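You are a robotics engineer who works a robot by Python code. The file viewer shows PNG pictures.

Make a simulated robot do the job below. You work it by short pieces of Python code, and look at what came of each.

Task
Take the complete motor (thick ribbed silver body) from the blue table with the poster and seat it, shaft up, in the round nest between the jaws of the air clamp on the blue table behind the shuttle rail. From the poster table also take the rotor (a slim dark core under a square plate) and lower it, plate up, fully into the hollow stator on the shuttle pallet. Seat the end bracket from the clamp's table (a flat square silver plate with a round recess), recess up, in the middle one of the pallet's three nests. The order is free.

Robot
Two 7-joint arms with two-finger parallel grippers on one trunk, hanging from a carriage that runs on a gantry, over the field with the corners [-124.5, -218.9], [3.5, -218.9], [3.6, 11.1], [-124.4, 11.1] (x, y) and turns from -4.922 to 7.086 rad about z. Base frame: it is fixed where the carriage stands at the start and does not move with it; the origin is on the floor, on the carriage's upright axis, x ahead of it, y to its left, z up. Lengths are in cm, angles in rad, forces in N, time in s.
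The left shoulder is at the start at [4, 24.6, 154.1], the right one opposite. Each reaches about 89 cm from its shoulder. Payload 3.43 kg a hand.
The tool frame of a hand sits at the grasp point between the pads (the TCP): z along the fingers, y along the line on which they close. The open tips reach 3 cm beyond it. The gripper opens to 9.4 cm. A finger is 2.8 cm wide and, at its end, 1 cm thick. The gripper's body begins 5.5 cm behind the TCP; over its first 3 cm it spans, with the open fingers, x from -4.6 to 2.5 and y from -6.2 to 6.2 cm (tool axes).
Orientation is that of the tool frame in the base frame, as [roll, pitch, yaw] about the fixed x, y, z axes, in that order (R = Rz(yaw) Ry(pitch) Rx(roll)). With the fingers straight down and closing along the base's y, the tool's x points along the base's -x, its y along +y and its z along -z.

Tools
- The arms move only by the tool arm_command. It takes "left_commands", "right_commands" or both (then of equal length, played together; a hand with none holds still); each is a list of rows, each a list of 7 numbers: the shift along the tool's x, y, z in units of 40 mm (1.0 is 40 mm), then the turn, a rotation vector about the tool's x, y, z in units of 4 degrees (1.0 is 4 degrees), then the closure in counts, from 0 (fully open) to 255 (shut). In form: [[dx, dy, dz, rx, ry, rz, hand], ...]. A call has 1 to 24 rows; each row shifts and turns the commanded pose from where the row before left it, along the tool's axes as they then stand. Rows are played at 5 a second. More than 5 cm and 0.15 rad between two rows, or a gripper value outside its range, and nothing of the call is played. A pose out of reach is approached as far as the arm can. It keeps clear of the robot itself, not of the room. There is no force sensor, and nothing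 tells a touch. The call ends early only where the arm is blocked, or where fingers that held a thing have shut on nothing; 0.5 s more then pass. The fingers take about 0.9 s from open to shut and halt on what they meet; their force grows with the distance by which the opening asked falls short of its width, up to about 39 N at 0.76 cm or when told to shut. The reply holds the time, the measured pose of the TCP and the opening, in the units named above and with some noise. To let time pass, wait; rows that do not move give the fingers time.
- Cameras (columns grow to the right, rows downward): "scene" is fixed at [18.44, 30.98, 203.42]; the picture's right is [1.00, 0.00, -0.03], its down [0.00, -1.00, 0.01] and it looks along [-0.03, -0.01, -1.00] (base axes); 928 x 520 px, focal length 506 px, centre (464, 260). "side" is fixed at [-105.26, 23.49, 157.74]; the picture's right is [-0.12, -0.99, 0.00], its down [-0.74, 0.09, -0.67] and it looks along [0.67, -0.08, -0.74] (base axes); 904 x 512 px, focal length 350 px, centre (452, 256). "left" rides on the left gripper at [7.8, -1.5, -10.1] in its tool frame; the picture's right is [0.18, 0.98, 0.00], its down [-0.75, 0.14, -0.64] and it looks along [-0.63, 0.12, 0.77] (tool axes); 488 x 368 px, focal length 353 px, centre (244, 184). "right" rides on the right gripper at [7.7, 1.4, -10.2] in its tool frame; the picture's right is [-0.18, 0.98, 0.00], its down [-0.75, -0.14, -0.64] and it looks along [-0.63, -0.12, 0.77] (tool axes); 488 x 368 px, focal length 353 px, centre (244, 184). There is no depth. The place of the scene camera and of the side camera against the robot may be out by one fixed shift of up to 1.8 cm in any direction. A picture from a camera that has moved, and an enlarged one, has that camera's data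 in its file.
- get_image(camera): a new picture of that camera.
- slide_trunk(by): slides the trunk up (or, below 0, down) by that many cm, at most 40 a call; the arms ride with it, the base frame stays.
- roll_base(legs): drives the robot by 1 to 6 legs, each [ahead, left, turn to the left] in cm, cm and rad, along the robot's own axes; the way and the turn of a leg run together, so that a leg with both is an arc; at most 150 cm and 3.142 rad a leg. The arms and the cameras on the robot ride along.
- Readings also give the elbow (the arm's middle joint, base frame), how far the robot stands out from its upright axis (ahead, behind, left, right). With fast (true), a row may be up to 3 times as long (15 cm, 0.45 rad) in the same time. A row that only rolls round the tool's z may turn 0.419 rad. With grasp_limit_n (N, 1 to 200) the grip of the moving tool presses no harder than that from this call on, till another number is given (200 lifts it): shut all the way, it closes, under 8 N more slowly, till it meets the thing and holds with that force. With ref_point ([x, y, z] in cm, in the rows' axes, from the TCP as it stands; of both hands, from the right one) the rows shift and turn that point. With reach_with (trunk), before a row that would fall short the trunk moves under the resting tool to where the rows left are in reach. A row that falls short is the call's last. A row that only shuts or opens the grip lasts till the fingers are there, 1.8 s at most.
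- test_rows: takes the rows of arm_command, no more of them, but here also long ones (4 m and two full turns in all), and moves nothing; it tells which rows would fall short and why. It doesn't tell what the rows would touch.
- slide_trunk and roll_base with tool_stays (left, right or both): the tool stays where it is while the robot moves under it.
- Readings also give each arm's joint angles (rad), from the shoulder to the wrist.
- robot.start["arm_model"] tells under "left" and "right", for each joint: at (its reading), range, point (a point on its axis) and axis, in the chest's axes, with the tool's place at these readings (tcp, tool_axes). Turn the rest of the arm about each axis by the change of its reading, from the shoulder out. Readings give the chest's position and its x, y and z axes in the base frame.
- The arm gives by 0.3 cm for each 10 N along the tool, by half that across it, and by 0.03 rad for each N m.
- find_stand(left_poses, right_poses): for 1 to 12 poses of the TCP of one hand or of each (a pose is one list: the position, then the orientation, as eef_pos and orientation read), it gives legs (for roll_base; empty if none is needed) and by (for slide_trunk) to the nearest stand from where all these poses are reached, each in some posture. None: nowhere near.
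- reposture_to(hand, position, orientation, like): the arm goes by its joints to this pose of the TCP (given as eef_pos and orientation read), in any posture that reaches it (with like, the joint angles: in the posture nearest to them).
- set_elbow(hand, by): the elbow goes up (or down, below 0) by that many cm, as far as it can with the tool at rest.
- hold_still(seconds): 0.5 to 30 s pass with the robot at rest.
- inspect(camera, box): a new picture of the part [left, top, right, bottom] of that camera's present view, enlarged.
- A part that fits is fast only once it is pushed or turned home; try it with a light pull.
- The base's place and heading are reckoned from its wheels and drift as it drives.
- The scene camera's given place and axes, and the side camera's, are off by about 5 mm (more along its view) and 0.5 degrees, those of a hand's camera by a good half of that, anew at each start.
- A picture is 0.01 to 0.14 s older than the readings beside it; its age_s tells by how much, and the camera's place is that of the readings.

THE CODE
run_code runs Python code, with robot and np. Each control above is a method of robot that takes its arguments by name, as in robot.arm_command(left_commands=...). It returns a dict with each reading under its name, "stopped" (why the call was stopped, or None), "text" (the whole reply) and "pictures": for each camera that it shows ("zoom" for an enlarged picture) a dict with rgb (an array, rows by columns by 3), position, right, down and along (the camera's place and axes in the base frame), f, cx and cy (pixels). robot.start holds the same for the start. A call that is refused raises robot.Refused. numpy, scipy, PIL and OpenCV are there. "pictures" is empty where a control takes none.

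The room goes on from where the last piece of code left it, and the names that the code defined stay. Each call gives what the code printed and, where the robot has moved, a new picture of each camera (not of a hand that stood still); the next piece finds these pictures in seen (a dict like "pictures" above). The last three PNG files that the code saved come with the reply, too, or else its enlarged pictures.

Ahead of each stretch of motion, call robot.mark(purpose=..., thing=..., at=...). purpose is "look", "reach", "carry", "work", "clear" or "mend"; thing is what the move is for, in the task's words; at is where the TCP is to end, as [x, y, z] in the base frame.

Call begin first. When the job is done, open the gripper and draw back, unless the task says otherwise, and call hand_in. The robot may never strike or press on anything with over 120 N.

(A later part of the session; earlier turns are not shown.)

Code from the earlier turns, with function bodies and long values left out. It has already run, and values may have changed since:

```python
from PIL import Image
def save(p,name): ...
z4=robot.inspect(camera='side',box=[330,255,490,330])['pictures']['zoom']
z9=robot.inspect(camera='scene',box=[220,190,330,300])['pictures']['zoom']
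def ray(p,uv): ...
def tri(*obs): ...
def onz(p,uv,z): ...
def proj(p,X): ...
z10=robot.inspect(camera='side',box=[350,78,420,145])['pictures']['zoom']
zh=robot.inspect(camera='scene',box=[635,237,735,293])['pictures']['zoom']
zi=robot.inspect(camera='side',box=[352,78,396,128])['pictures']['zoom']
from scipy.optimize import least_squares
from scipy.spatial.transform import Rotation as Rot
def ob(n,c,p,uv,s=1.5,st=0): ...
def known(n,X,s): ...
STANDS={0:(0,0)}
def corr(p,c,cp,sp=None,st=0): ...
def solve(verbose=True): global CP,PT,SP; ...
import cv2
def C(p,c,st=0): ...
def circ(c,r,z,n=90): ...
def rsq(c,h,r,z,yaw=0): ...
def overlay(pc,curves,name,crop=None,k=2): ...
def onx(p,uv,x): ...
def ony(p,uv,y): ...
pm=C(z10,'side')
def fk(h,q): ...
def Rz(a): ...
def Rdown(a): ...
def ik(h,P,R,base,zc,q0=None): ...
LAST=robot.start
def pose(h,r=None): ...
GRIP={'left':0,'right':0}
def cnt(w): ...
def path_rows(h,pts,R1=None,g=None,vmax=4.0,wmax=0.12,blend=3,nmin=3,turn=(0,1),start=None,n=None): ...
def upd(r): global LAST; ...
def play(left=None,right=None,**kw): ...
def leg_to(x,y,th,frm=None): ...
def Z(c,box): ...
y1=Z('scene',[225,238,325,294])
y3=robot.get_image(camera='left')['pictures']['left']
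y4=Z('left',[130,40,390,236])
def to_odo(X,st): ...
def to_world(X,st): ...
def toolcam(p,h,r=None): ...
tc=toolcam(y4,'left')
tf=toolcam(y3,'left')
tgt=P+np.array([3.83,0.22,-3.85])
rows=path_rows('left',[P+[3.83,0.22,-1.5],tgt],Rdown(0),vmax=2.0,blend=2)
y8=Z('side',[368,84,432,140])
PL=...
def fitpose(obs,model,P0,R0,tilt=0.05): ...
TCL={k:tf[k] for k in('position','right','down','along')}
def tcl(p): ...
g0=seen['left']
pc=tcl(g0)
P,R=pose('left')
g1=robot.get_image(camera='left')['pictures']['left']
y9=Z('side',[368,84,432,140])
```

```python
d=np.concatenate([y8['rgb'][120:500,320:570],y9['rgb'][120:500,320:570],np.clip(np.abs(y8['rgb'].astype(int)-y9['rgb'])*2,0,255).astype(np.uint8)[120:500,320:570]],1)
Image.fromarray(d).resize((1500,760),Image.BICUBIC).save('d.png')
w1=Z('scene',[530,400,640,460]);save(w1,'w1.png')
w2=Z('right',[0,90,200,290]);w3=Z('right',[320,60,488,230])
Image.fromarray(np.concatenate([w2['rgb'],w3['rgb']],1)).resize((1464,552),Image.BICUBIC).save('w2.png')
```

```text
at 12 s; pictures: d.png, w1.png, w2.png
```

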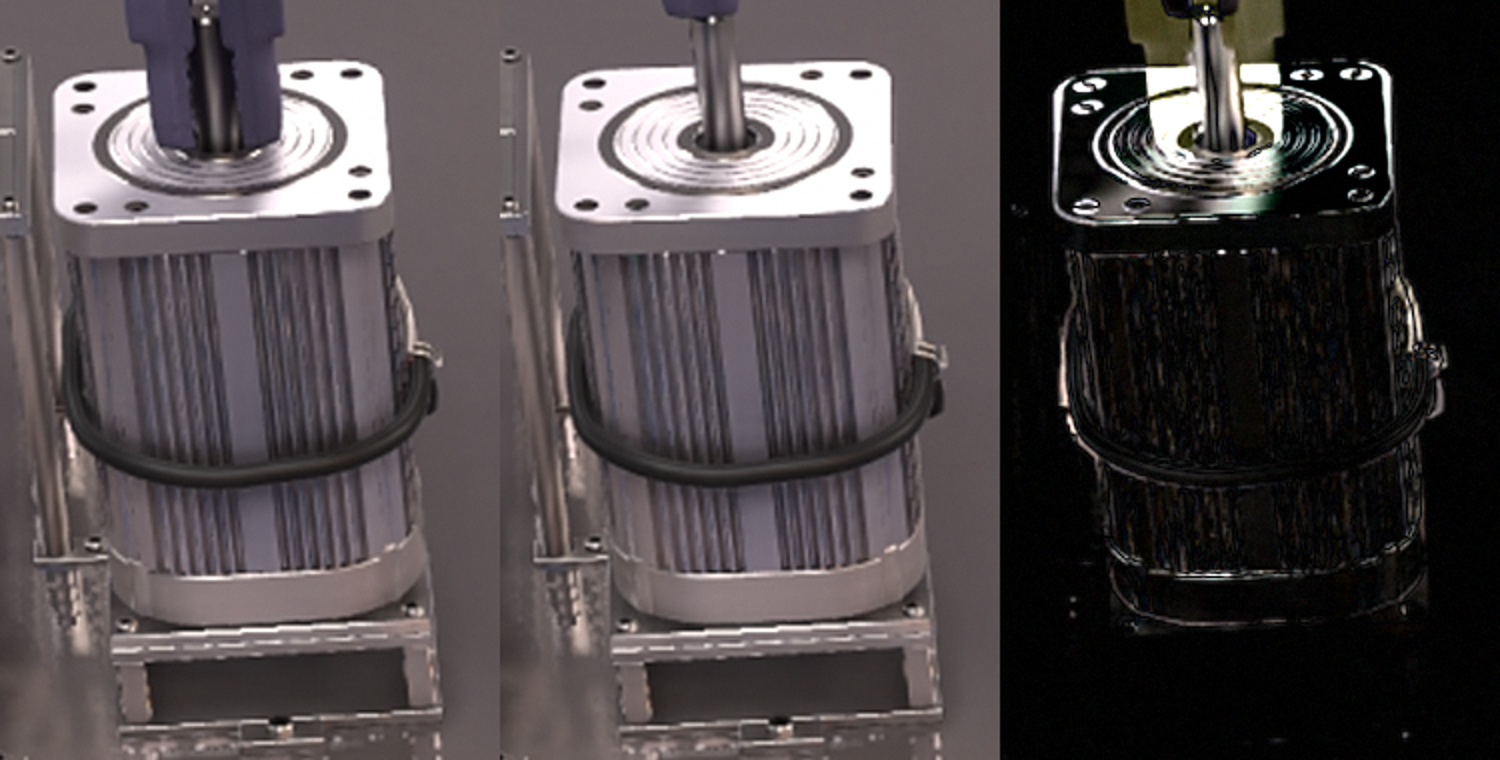

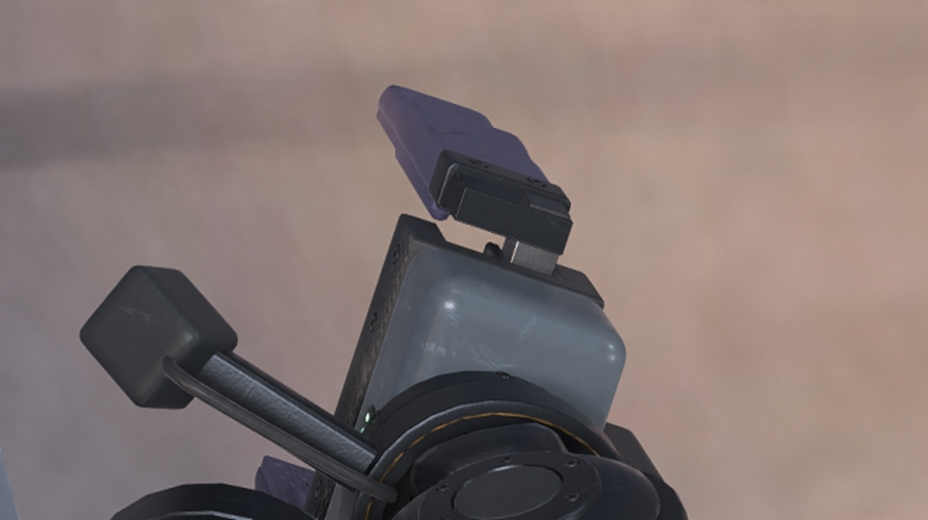

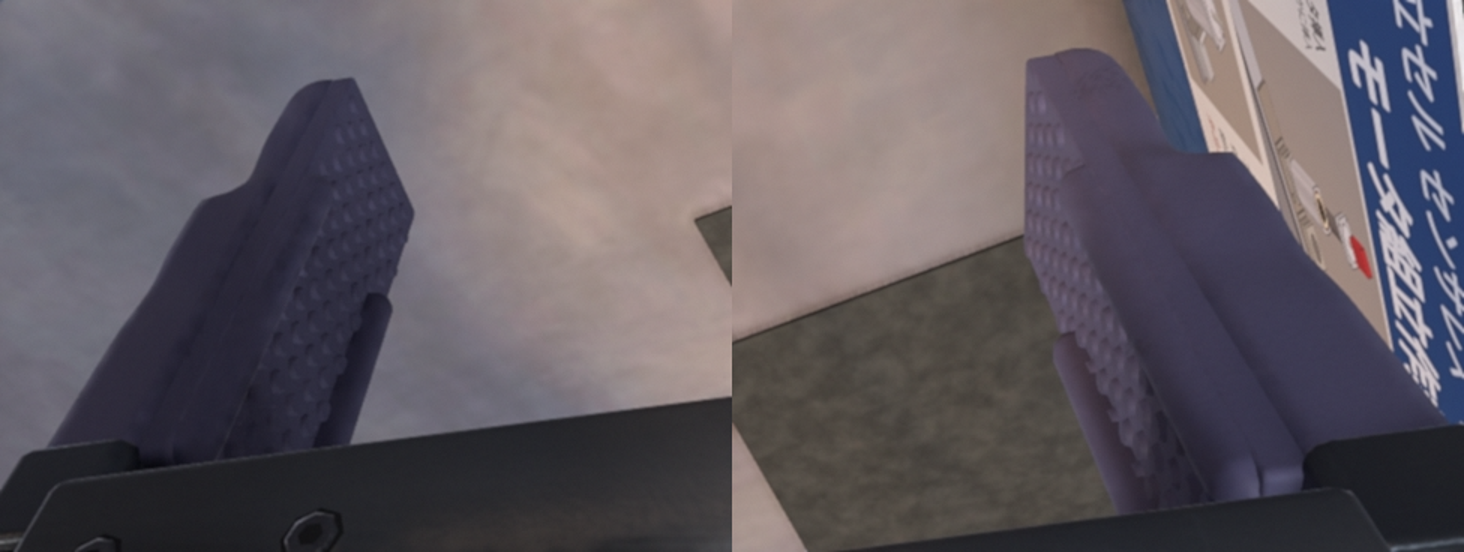

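```python
w4=Z('side',[350,78,420,145])
d=np.concatenate([z10['rgb'][130:470,440:670],w4['rgb'][130:470,440:670],np.clip(np.abs(z10['rgb'].astype(int)-w4['rgb'])*2,0,255).astype(np.uint8)[130:470,440:670]],1)
Image.fromarray(d).resize((1380,680),Image.BICUBIC).save('d.png')
tr=toolcam(w2,'right')
print('finger inner face',[ony(tr,np.array(u)/1.5,-4.8) for u in [(352,79),(413,212),(388,298),(350,443),(335,182),(240,452)]])
w5=Z('left',[280,90,470,240])
Image.fromarray(w5['rgb']).resize((976,736),Image.BICUBIC).save('w5.png')
print('rack screw',tri((C(zh,'scene'),(679,19)),(C(zi,'side'),(576,311)),(C(g1,'left',1),(306,149))))
print('jaw screw',tri((C(z9,'scene'),(384,192)),(C(z4,'side'),(257,292))),'stop screw',tri((C(y1,'scene'),(288,60)),(C(z4,'side'),(329,334))))
print('fitting',tri((C(z9,'scene'),(427,115)),(C(z4,'side'),(180,262))))
print('cable front',onx(pm,(560,345),65.1),'cable left',ony(pm,(487,300),32.7),'right',ony(pm,(634,294),23.2))
```

```text
finger inner face [array([ 1.22, -4.8 ,  2.93]), array([-1.41, -4.8 ,  2.98]), array([-1.51, -4.8 ,  0.91]), array([-1.73, -4.8 , -1.76]), array([ 0.62, -4.8 ,  1.05]), array([ 0.23, -4.8 , -3.47])]
rack screw (array([76.04, 34.26, 73.51]), [0.04, 0.02, 0.05])
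jaw screw (array([-39.79,  37.85,  68.46]), [0.02, 0.02]) stop screw (array([-41.41,  34.25,  66.18]), [0.04, 0.04])
fitting (array([-37.28,  42.11,  68.46]), [0.02, 0.02])
cable front [65.1  28.13 70.76] cable left [68.97 32.7  72.17] right [183.24  23.2   16.01]
at 12 s; pictures: d.png, w5.png
```

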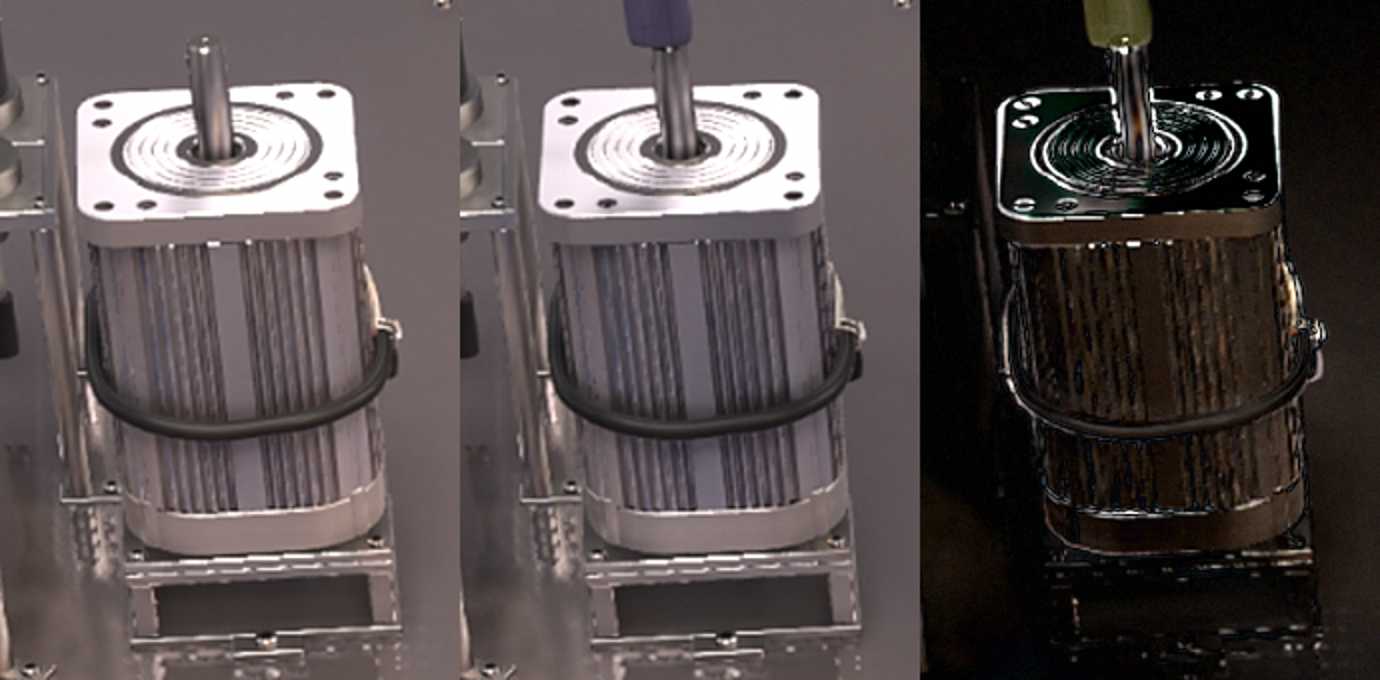

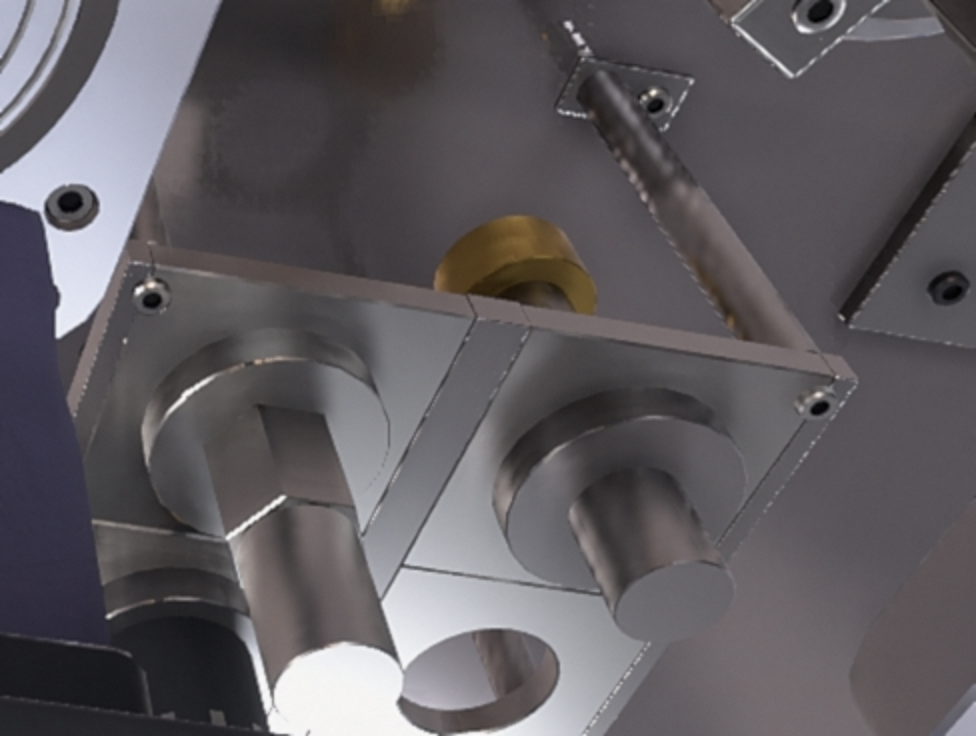

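```python
w6=Z('left',[135,0,355,165])
def blob(p,uv,r=9,thr=0.5):
    g=p['rgb'].astype(float).mean(2);u,v=int(round(uv[0])),int(round(uv[1]))
    y0,x0=max(v-r,0),max(u-r,0);w=cv2.GaussianBlur(g,(0,0),.7)[y0:v+r+1,x0:u+r+1]
    t=w.min()+thr*(np.percentile(w,80)-w.min());n,lab=cv2.connectedComponents((w<t).astype(np.uint8))
    m=lab==lab[np.unravel_index(w.argmin(),w.shape)];yy,xx=np.nonzero(m);return np.array([xx.mean()+x0,yy.mean()+y0])
pc=tcl(w6);oo=[]
for n in ['s4','s1','mp','pm','s3','s2']:
    g=proj(pc,Rdown(0)@np.array(PL[n])+[0,-0.1,6.95]);b=blob(w6,g,16,.35 if n[0]=='s' else .55);print(n,g,b);oo.append((pc,n,b))
Pm,Rm=fitpose(oo,PL,(0,0,6.9),Rdown(0),tilt=0.005)
overlay(pc,[rsq((0,0),4.47,1.0,0)@Rm.T+Pm]+[circ(PL[n],.33,0)@Rm.T+Pm for n in PL if n!='top'],'o1.png',None,2)
```

```text
s4 [72.42 47.  ] [71.1  39.58]
s1 [368.67  33.26] [365.83  37.08]
mp [429.38  48.7 ] [427.6   53.81]
pm [ 63.81 288.27] [ 55.54 283.57]
s3 [115.76 298.85] [106.07 292.49]
s2 [353.95 289.86] [345.   293.72]
pos [-0.   -0.23  6.98] rot deg [-0.17 -0.1   1.88] rms 0.98 sd [0.02 0.01 0.04] [0.26 0.25 0.13]
at 12 s; pictures: o1.png
```

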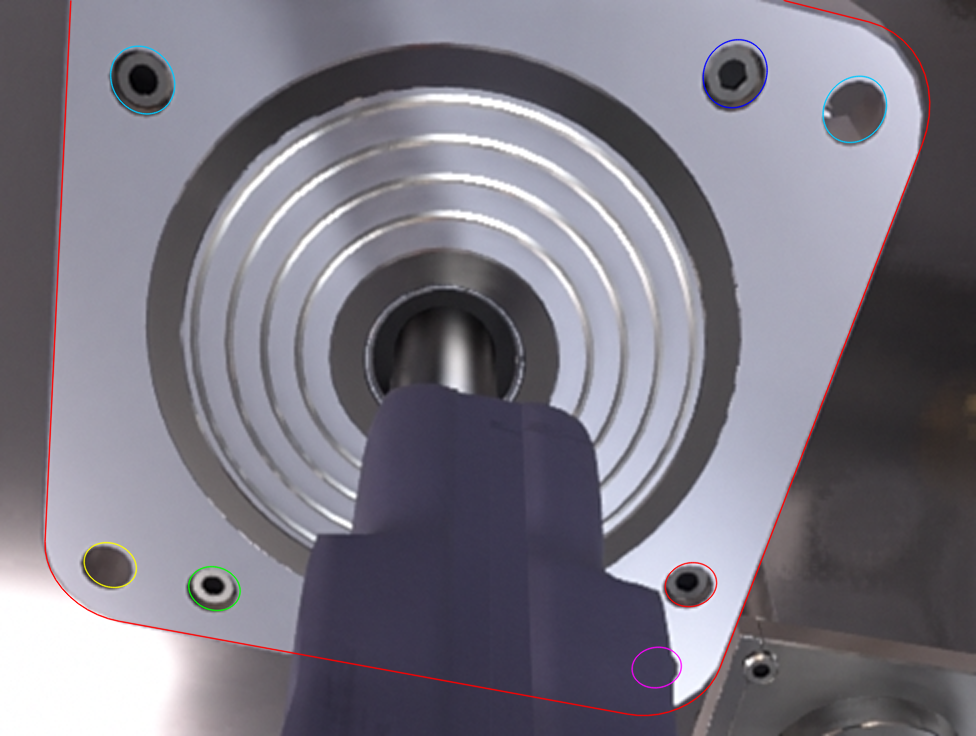

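```python
def rel_rows(h,d,rv=(0,0,0),**kw):
    I=np.eye(3);return path_rows(h,d if np.ndim(d)==2 else [d],Rot.from_rotvec(np.radians(rv)).as_matrix(),start=(np.zeros(3),I),**kw)
robot.mark(purpose='mend',thing='complete motor',at=[69.8,27.9,77.5])
GRIP['left']=0
rows=[[0,0,0,0,0,0,0]]+rel_rows('left',[0,-0.23,3.4],(0,0,1.65),n=4)
play(left=rows)
g2=robot.get_image(camera='left')['pictures']['left']
pc=tcl(g2);oo=[]
for n in ['mm','s4','s1','mp','pm','s3','s2','pp']:
    g=proj(pc,Rdown(0)@np.array(PL[n])+[0,0,3.58]);b=blob(g2,g,10,.35 if n[0]=='s' else .55);oo.append((pc,n,b))
Pm,Rm=fitpose(oo,PL,(0,0,3.6),Rdown(0),tilt=0.01)
overlay(pc,[rsq((0,0),4.49,1.1,0)@Rm.T+Pm]+[np.array([[1.4,s*4.7,-3],[1.4,s*4.7,3],[-1.4,s*4.7,3],[-1.4,s*4.7,-3]]) for s in(1,-1)],'o1.png',(0,0,488,260),3)
save(Z('side',[378,88,420,116]),'o2.png')
```

```text
time_s: 14.4
left_eef_pos: [69.9, 28.01, 81.51]
left_orientation: [3.135, 0.001, 3.115]
left_width: 9.39
left_joint angles: [0.538, 0.211, 0.358, 0.895, 0.168, -1.466, -0.284]
left_elbow: [34.56, 23.2, 107.46]
right_eef_pos: [40.14, -9.75, 90.27]
right_orientation: [-3.141, -0.001, 2.82]
right_width: 9.39
right_joint angles: [0.157, -0.096, -0.693, 1.691, 0.093, -1.874, 0.609]
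right_elbow: [7.29, -22.36, 101.33]
left joints allow a turn about the tool's z of: [5.411, -5.585]
trunk travel left (down, up): [-49.4, 28.7]
robot x, y, heading: [2.17, -0.08, -0.321]
stands out: [60.7, 9.4, 54.6, 31.0]
chest position: [2.0, -0.26, 134.23]
chest axes: [[0.949, -0.3153, 0.0], [0.3153, 0.949, 0.0001], [0.0, 0.0, 1.0]]
stopped: None
pos [-0.03 -0.06  3.66] rot deg [-0.21 -0.02  0.5 ] rms 0.53 sd [0.03 0.02 0.05] [0.46 0.42 0.22]
at 14 s; pictures: scene, left, side, o1.png, o2.png
```

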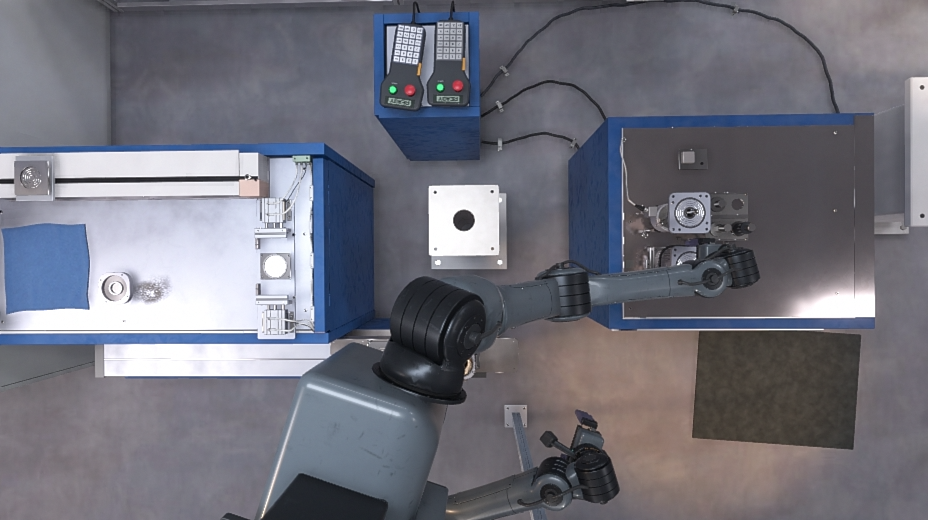

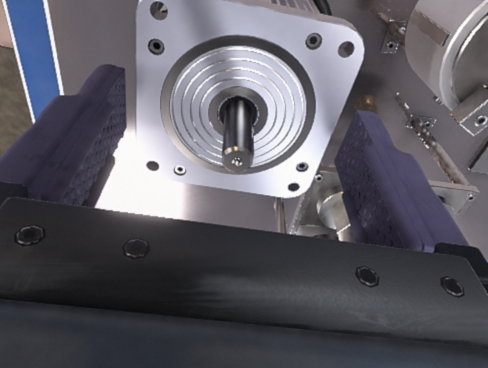

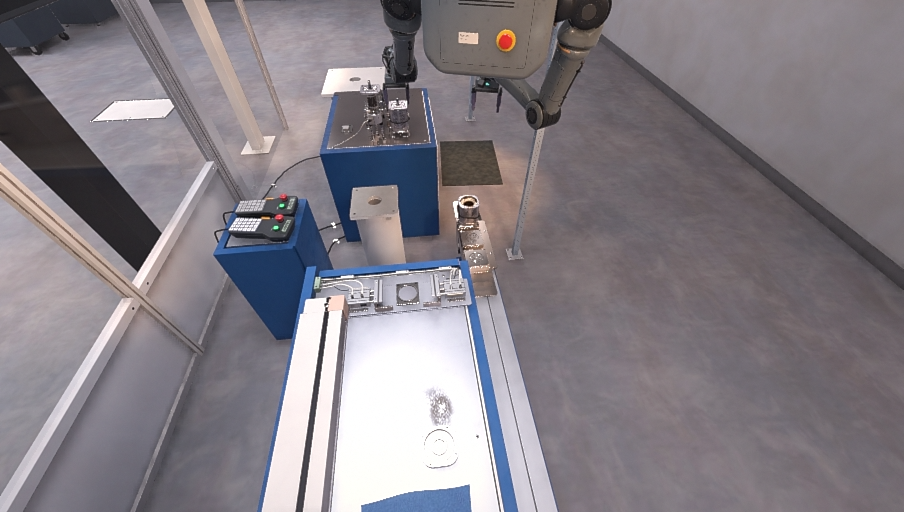

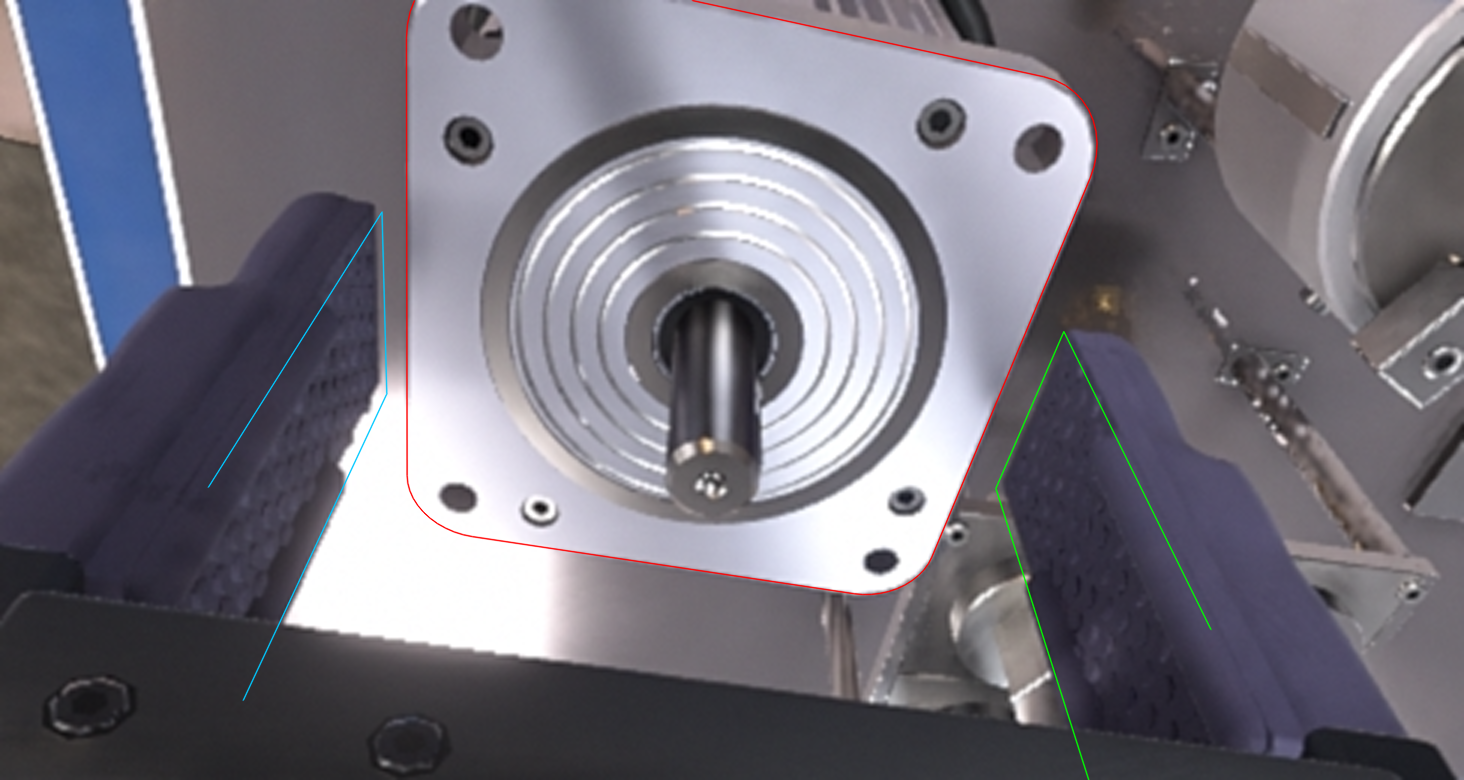

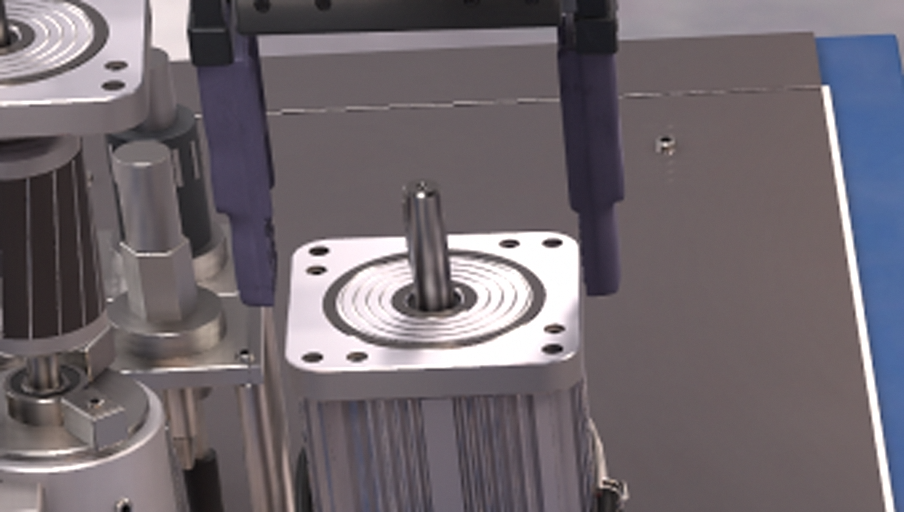

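```python
def plate_in_hand(h,z0,names=('s4','s1','pm','s3','s2','pp'),tilt=0.03,save_as=None,P0=(0,0),R0=None):
    g=robot.get_image(camera=h)['pictures'][h];pc=(tcl if h=='left' else tcr)(g)
    P=np.array([*P0,z0],float);R=Rdown(0) if R0 is None else R0
    for it in range(2):
        oo=[]
        for n in names:
            u=proj(pc,R@np.array(PL[n])+P)
            if 8<u[1]<360: oo.append((pc,n,blob(g,u,11,.35 if n[0]=='s' else .55)))
        P,R=fitpose(oo,PL,P,Rdown(0),tilt=tilt)
    if save_as: overlay(pc,[rsq((0,0),4.49,1.1,0)@R.T+P,circ((0,0),.5,3.43)@R.T+P],save_as,(0,0,488,260),2)
    return P,R
rows=rel_rows('left',[[-0.03,-0.07,0.5],[-0.03,-0.07,4.05]],n=5)+[[0,0,0,0,0,0,255]]
play(left=rows)
plate_in_hand('left',-0.4,save_as='o1.png')
if not LAST['stopped'] and 8.6<LAST['left_width']<9.15:
    robot.mark(purpose='carry',thing='complete motor',at=[-36.5,28.25,76.7])
    play(left=rel_rows('left',[0,0,-1.2],n=4))
    y10=Z('side',[368,84,432,140]);save(y10,'o2.png')
```

```text
time_s: 16.5
left_eef_pos: [69.96, 28.08, 78.21]
left_orientation: [3.136, -0.002, 3.117]
left_width: 9.36
left_joint angles: [0.588, 0.223, 0.367, 0.719, 0.148, -1.342, -0.272]
left_elbow: [35.92, 23.34, 108.52]
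right_eef_pos: [40.13, -9.73, 90.23]
right_orientation: [-3.141, -0.001, 2.82]
right_width: 9.39
right_joint angles: [0.157, -0.096, -0.693, 1.691, 0.093, -1.873, 0.609]
right_elbow: [7.29, -22.36, 101.33]
left joints allow a turn about the tool's z of: [3.84, -4.014]
trunk travel left (down, up): [-49.4, 28.7]
robot x, y, heading: [2.17, -0.08, -0.321]
stands out: [60.9, 9.4, 54.7, 31.0]
chest position: [2.0, -0.25, 134.23]
chest axes: [[0.949, -0.3153, -0.0001], [0.3153, 0.949, 0.0002], [0.0, -0.0002, 1.0]]
stopped: None
pos [-0.13  0.02  0.07] rot deg [ 3.75 -7.19  1.93] rms 4.72 sd [0.03 0.02 0.05] [0.57 0.59 0.28]
pos [-0.03  0.04 -0.  ] rot deg [ 8.19 -9.55  2.66] rms 6.1 sd [0.03 0.02 0.05] [0.57 0.59 0.27]
at 17 s; pictures: scene, left, side, o1.png
```

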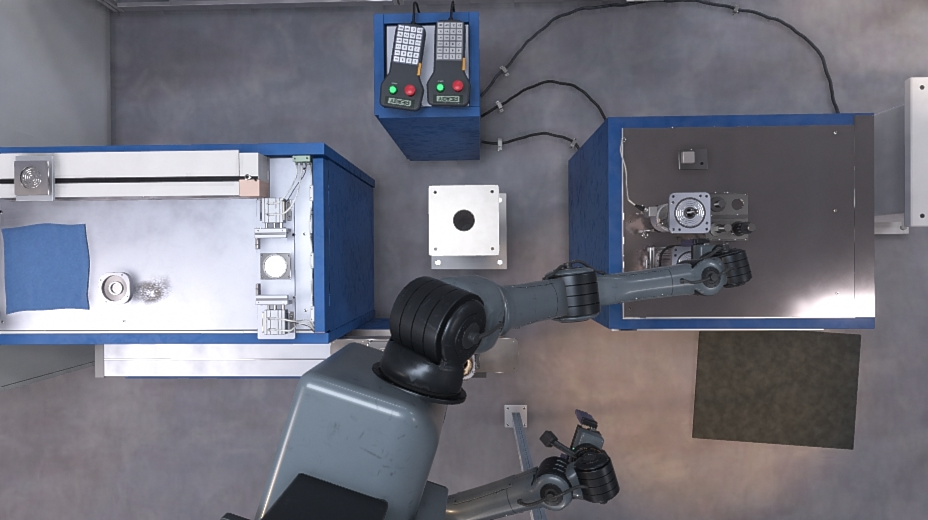

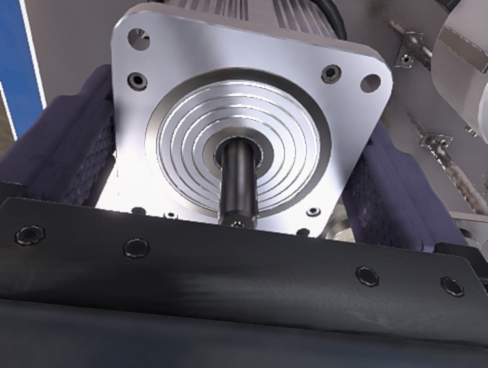

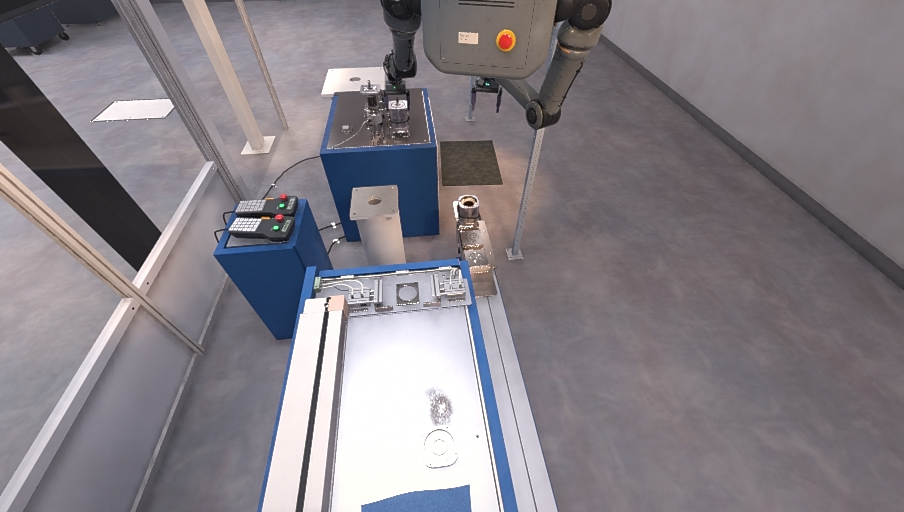

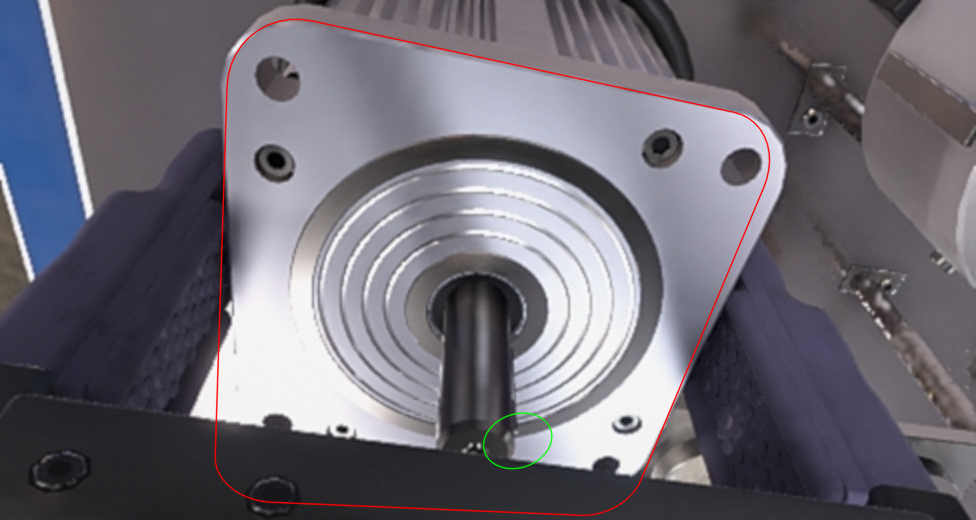

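```python
a1=Z('side',[372,84,426,136]);save(a1,'o1.png')
a2=Z('left',[50,50,210,215]);a3=Z('left',[290,95,450,250])
Image.fromarray(np.concatenate([a2['rgb'],a3['rgb']],1)).resize((1464,552),Image.BICUBIC).save('o2.png')
Image.fromarray(a1['rgb'][0:330,300:620]).resize((960,990),Image.BICUBIC).save('o3.png')
plate_in_hand('left',0.35,names=('mm','mp','s4','s1','s2'),tilt=0.02)
```

```text
pos [ 0.04 -0.03  0.42] rot deg [-0.32  1.11  0.05] rms 0.68 sd [0.02 0.02 0.05] [0.82 0.65 0.35]
pos [ 0.05 -0.03  0.42] rot deg [-0.37  1.14  0.05] rms 0.71 sd [0.02 0.02 0.05] [0.82 0.65 0.35]
at 17 s; pictures: o1.png, o2.png, o3.png
```

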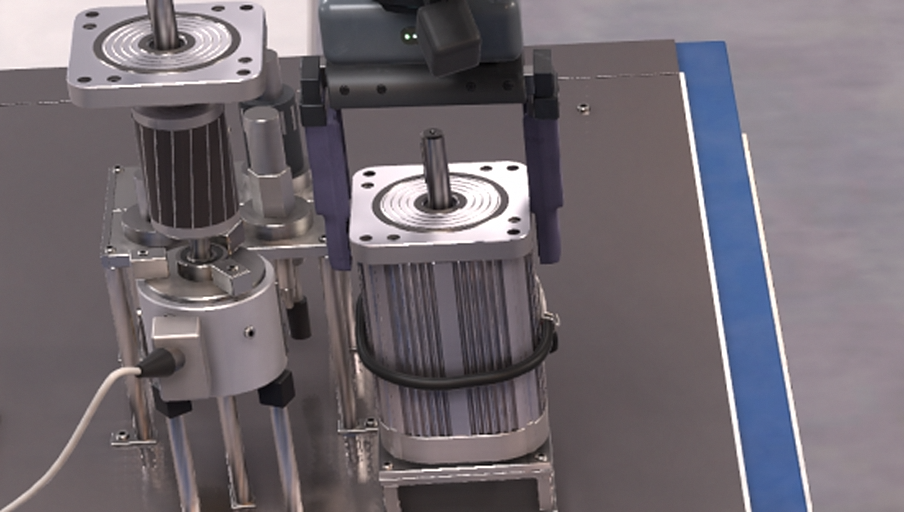

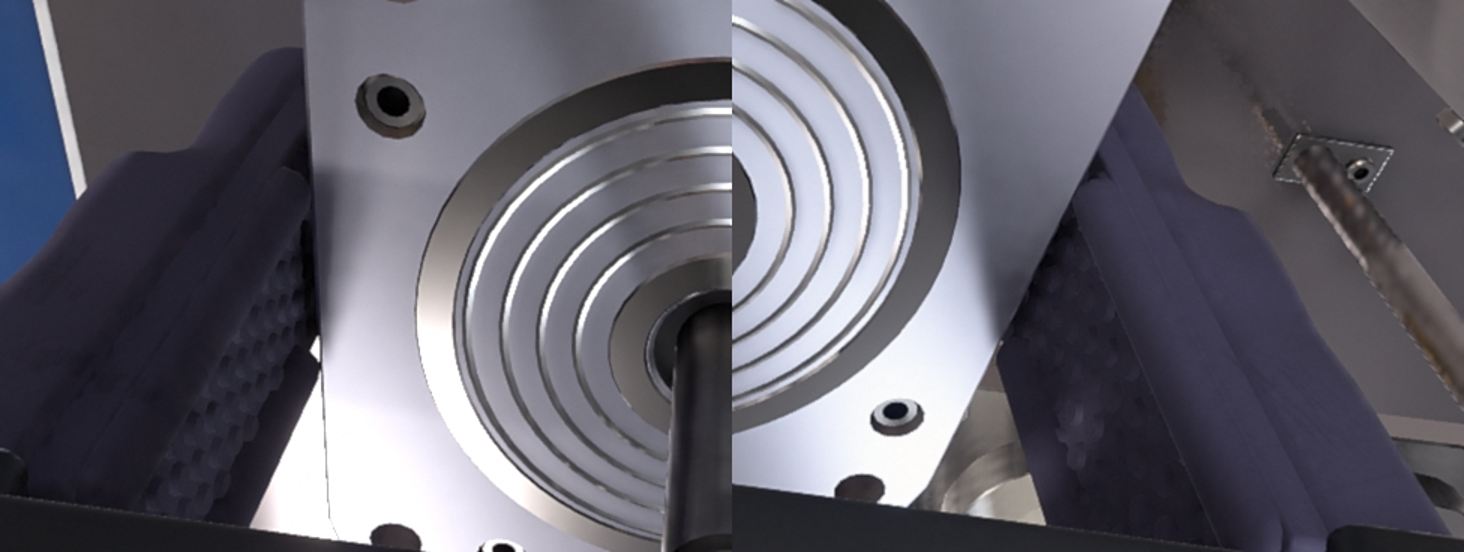

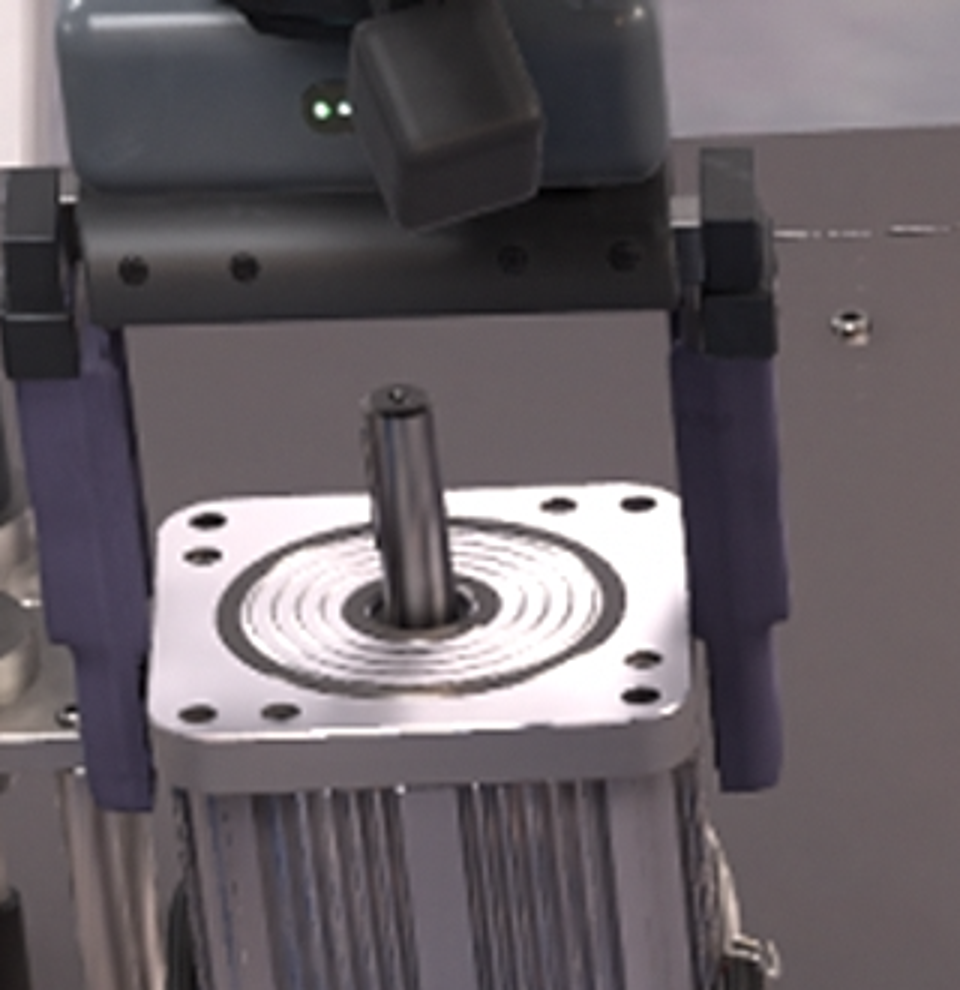

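```python
robot.mark(purpose='mend',thing='complete motor',at=[69.9,28.0,78.4])
play(left=rel_rows('left',[0,0,-0.95],n=3)+[[0,0,0,0,0,0,255]])
NM=('mm','mp','s4','s1','s2')
Pm,Rm=plate_in_hand('left',0.55,names=NM,tilt=0.02)
if not LAST['stopped'] and 8.6<LAST['left_width']<9.15:
    robot.mark(purpose='carry',thing='complete motor',at=[-36.5,28.25,77.6])
    play(left=rel_rows('left',[0,0,-1.2],n=4))
    Pm,Rm=plate_in_hand('left',Pm[2],names=NM,tilt=0.02,save_as='o1.png')
    a4=Z('side',[372,84,426,136]);save(a4,'o2.png')
```

```text
time_s: 18.3
left_eef_pos: [70.06, 28.12, 78.44]
left_orientation: [3.14, 0.0, 3.118]
left_width: 8.97
left_joint angles: [0.574, 0.218, 0.375, 0.747, 0.147, -1.353, -0.276]
left_elbow: [35.59, 23.46, 108.26]
right_eef_pos: [40.19, -9.73, 90.3]
right_orientation: [-3.141, -0.001, 2.82]
right_width: 9.39
right_joint angles: [0.157, -0.096, -0.693, 1.691, 0.093, -1.874, 0.609]
right_elbow: [7.29, -22.36, 101.33]
left joints allow a turn about the tool's z of: [3.84, -4.189]
trunk travel left (down, up): [-49.4, 28.7]
robot x, y, heading: [2.17, -0.08, -0.321]
stands out: [60.7, 9.4, 54.5, 30.9]
chest position: [2.04, -0.25, 134.23]
chest axes: [[0.949, -0.3153, 0.0003], [0.3153, 0.949, 0.0003], [-0.0004, -0.0002, 1.0]]
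stopped: None
pos [ 0.05 -0.03  0.62] rot deg [-0.29  0.7   0.13] rms 0.63 sd [0.02 0.02 0.05] [0.83 0.67 0.35]
pos [ 0.06 -0.03  0.62] rot deg [-0.34  0.7   0.15] rms 0.62 sd [0.02 0.02 0.05] [0.83 0.67 0.35]
time_s: 19.4
left_eef_pos: [69.45, 27.87, 78.61]
left_orientation: [3.128, 0.011, 3.119]
left_width: 9.0
left_joint angles: [0.548, 0.209, 0.363, 0.798, 0.157, -1.365, -0.272]
left_elbow: [34.97, 23.55, 107.59]
right_eef_pos: [39.96, -9.86, 90.17]
right_orientation: [-3.141, -0.001, 2.82]
right_width: 9.39
right_joint angles: [0.159, -0.096, -0.693, 1.693, 0.093, -1.876, 0.609]
right_elbow: [7.29, -22.36, 101.33]
left joints allow a turn about the tool's z of: [4.014, -4.363]
trunk travel left (down, up): [-49.4, 28.7]
robot x, y, heading: [2.17, -0.08, -0.321]
stands out: [60.3, 9.4, 54.2, 31.0]
chest position: [2.01, -0.26, 134.08]
chest axes: [[0.949, -0.3153, -0.0007], [0.3153, 0.949, -0.0005], [0.0009, 0.0003, 1.0]]
stopped: None
pos [ 0.06 -0.03  0.64] rot deg [-0.54  0.28  0.08] rms 0.54 sd [0.02 0.02 0.05] [0.84 0.67 0.35]
pos [ 0.06 -0.04  0.64] rot deg [-0.58  0.27  0.11] rms 0.54 sd [0.02 0.02 0.05] [0.84 0.67 0.35]
at 19 s; pictures: scene, left, side, o1.png, o2.png
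```

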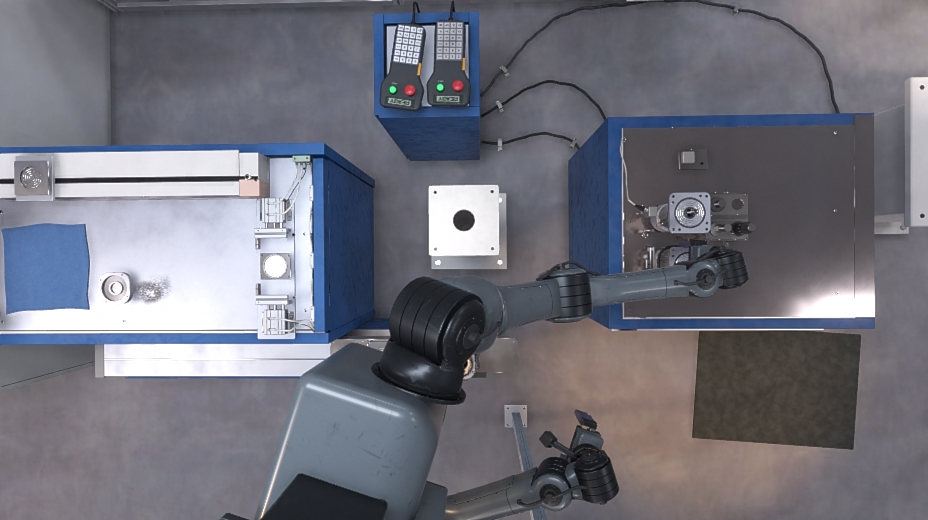

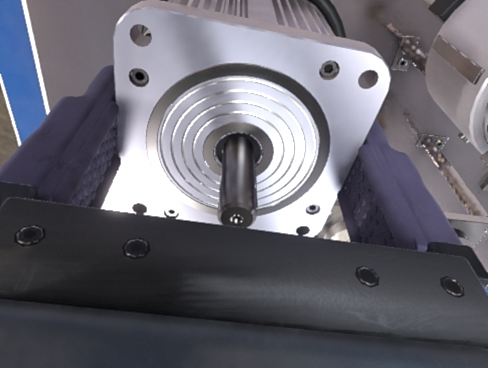

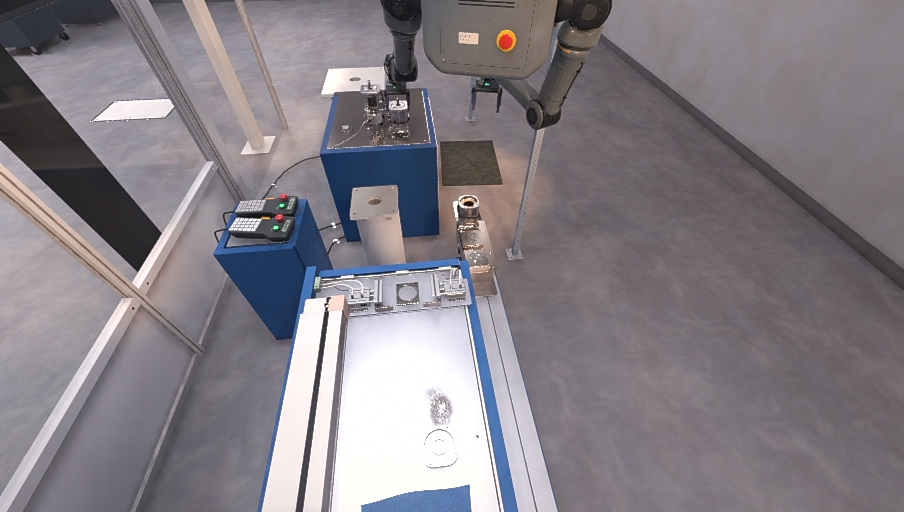

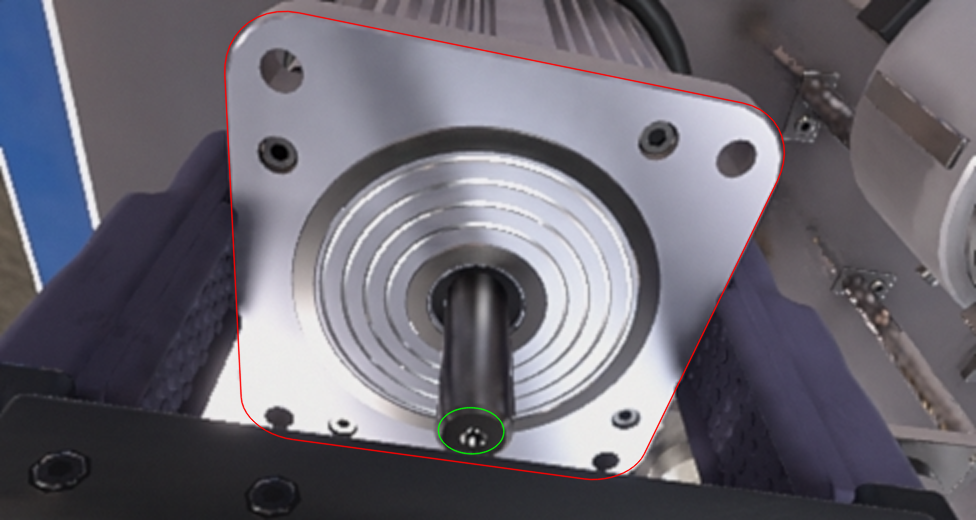

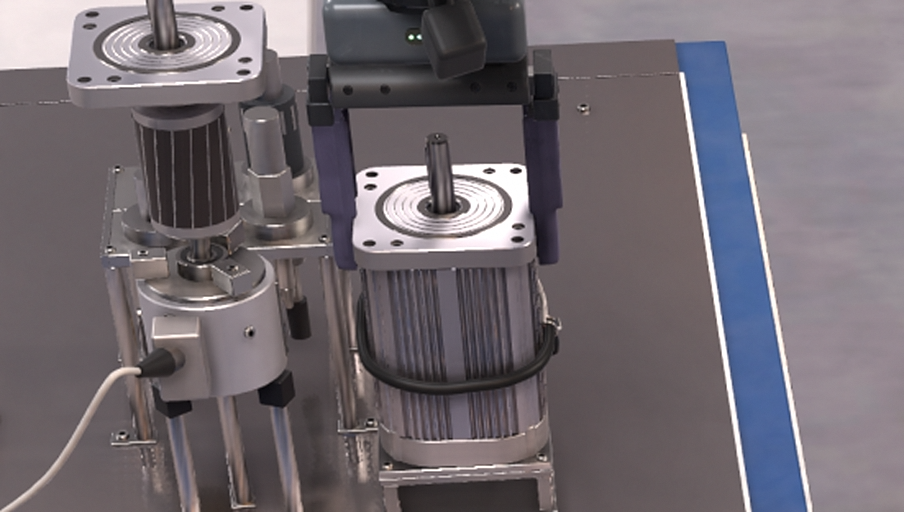

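```python
play(left=rel_rows('left',[[-0.2,0.05,-0.5],[-0.2,0,-2.2]],n=4))
Pm,Rm=plate_in_hand('left',Pm[2],names=NM,tilt=0.02)
a5=Z('side',[372,84,426,136]);save(a5,'o2.png')
import time;time.sleep(1.5)
Pm,Rm=plate_in_hand('left',Pm[2],names=NM,tilt=0.02)
```

```text
time_s: 21.5
left_eef_pos: [70.21, 27.94, 81.81]
left_orientation: [3.139, 0.001, 3.118]
left_width: 8.99
left_joint angles: [0.555, 0.218, 0.354, 0.878, 0.162, -1.468, -0.278]
left_elbow: [35.1, 23.51, 108.03]
right_eef_pos: [39.89, -9.97, 90.08]
right_orientation: [-3.14, -0.002, 2.82]
right_width: 9.39
right_joint angles: [0.157, -0.096, -0.693, 1.691, 0.093, -1.874, 0.609]
right_elbow: [7.29, -22.36, 101.33]
left joints allow a turn about the tool's z of: [4.189, -4.538]
trunk travel left (down, up): [-49.4, 28.7]
robot x, y, heading: [2.17, -0.08, -0.321]
stands out: [61.0, 9.4, 54.5, 31.1]
chest position: [2.02, -0.41, 134.07]
chest axes: [[0.949, -0.3153, -0.0013], [0.3153, 0.949, -0.0012], [0.0016, 0.0007, 1.0]]
stopped: None
pos [ 0.07 -0.05  0.65] rot deg [-0.51 -0.28  0.04] rms 0.56 sd [0.02 0.02 0.05] [0.85 0.68 0.35]
pos [ 0.06 -0.04  0.69] rot deg [-0.82 -0.32  0.01] rms 0.49 sd [0.02 0.02 0.05] [0.85 0.68 0.35]
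pos [ 0.07 -0.06  0.64] rot deg [-0.48 -0.3   0.08] rms 0.52 sd [0.02 0.02 0.05] [0.85 0.68 0.35]
pos [ 0.06 -0.04  0.69] rot deg [-0.83 -0.32  0.01] rms 0.5 sd [0.02 0.02 0.05] [0.85 0.68 0.35]
at 22 s; pictures: scene, left, side, o2.png
```

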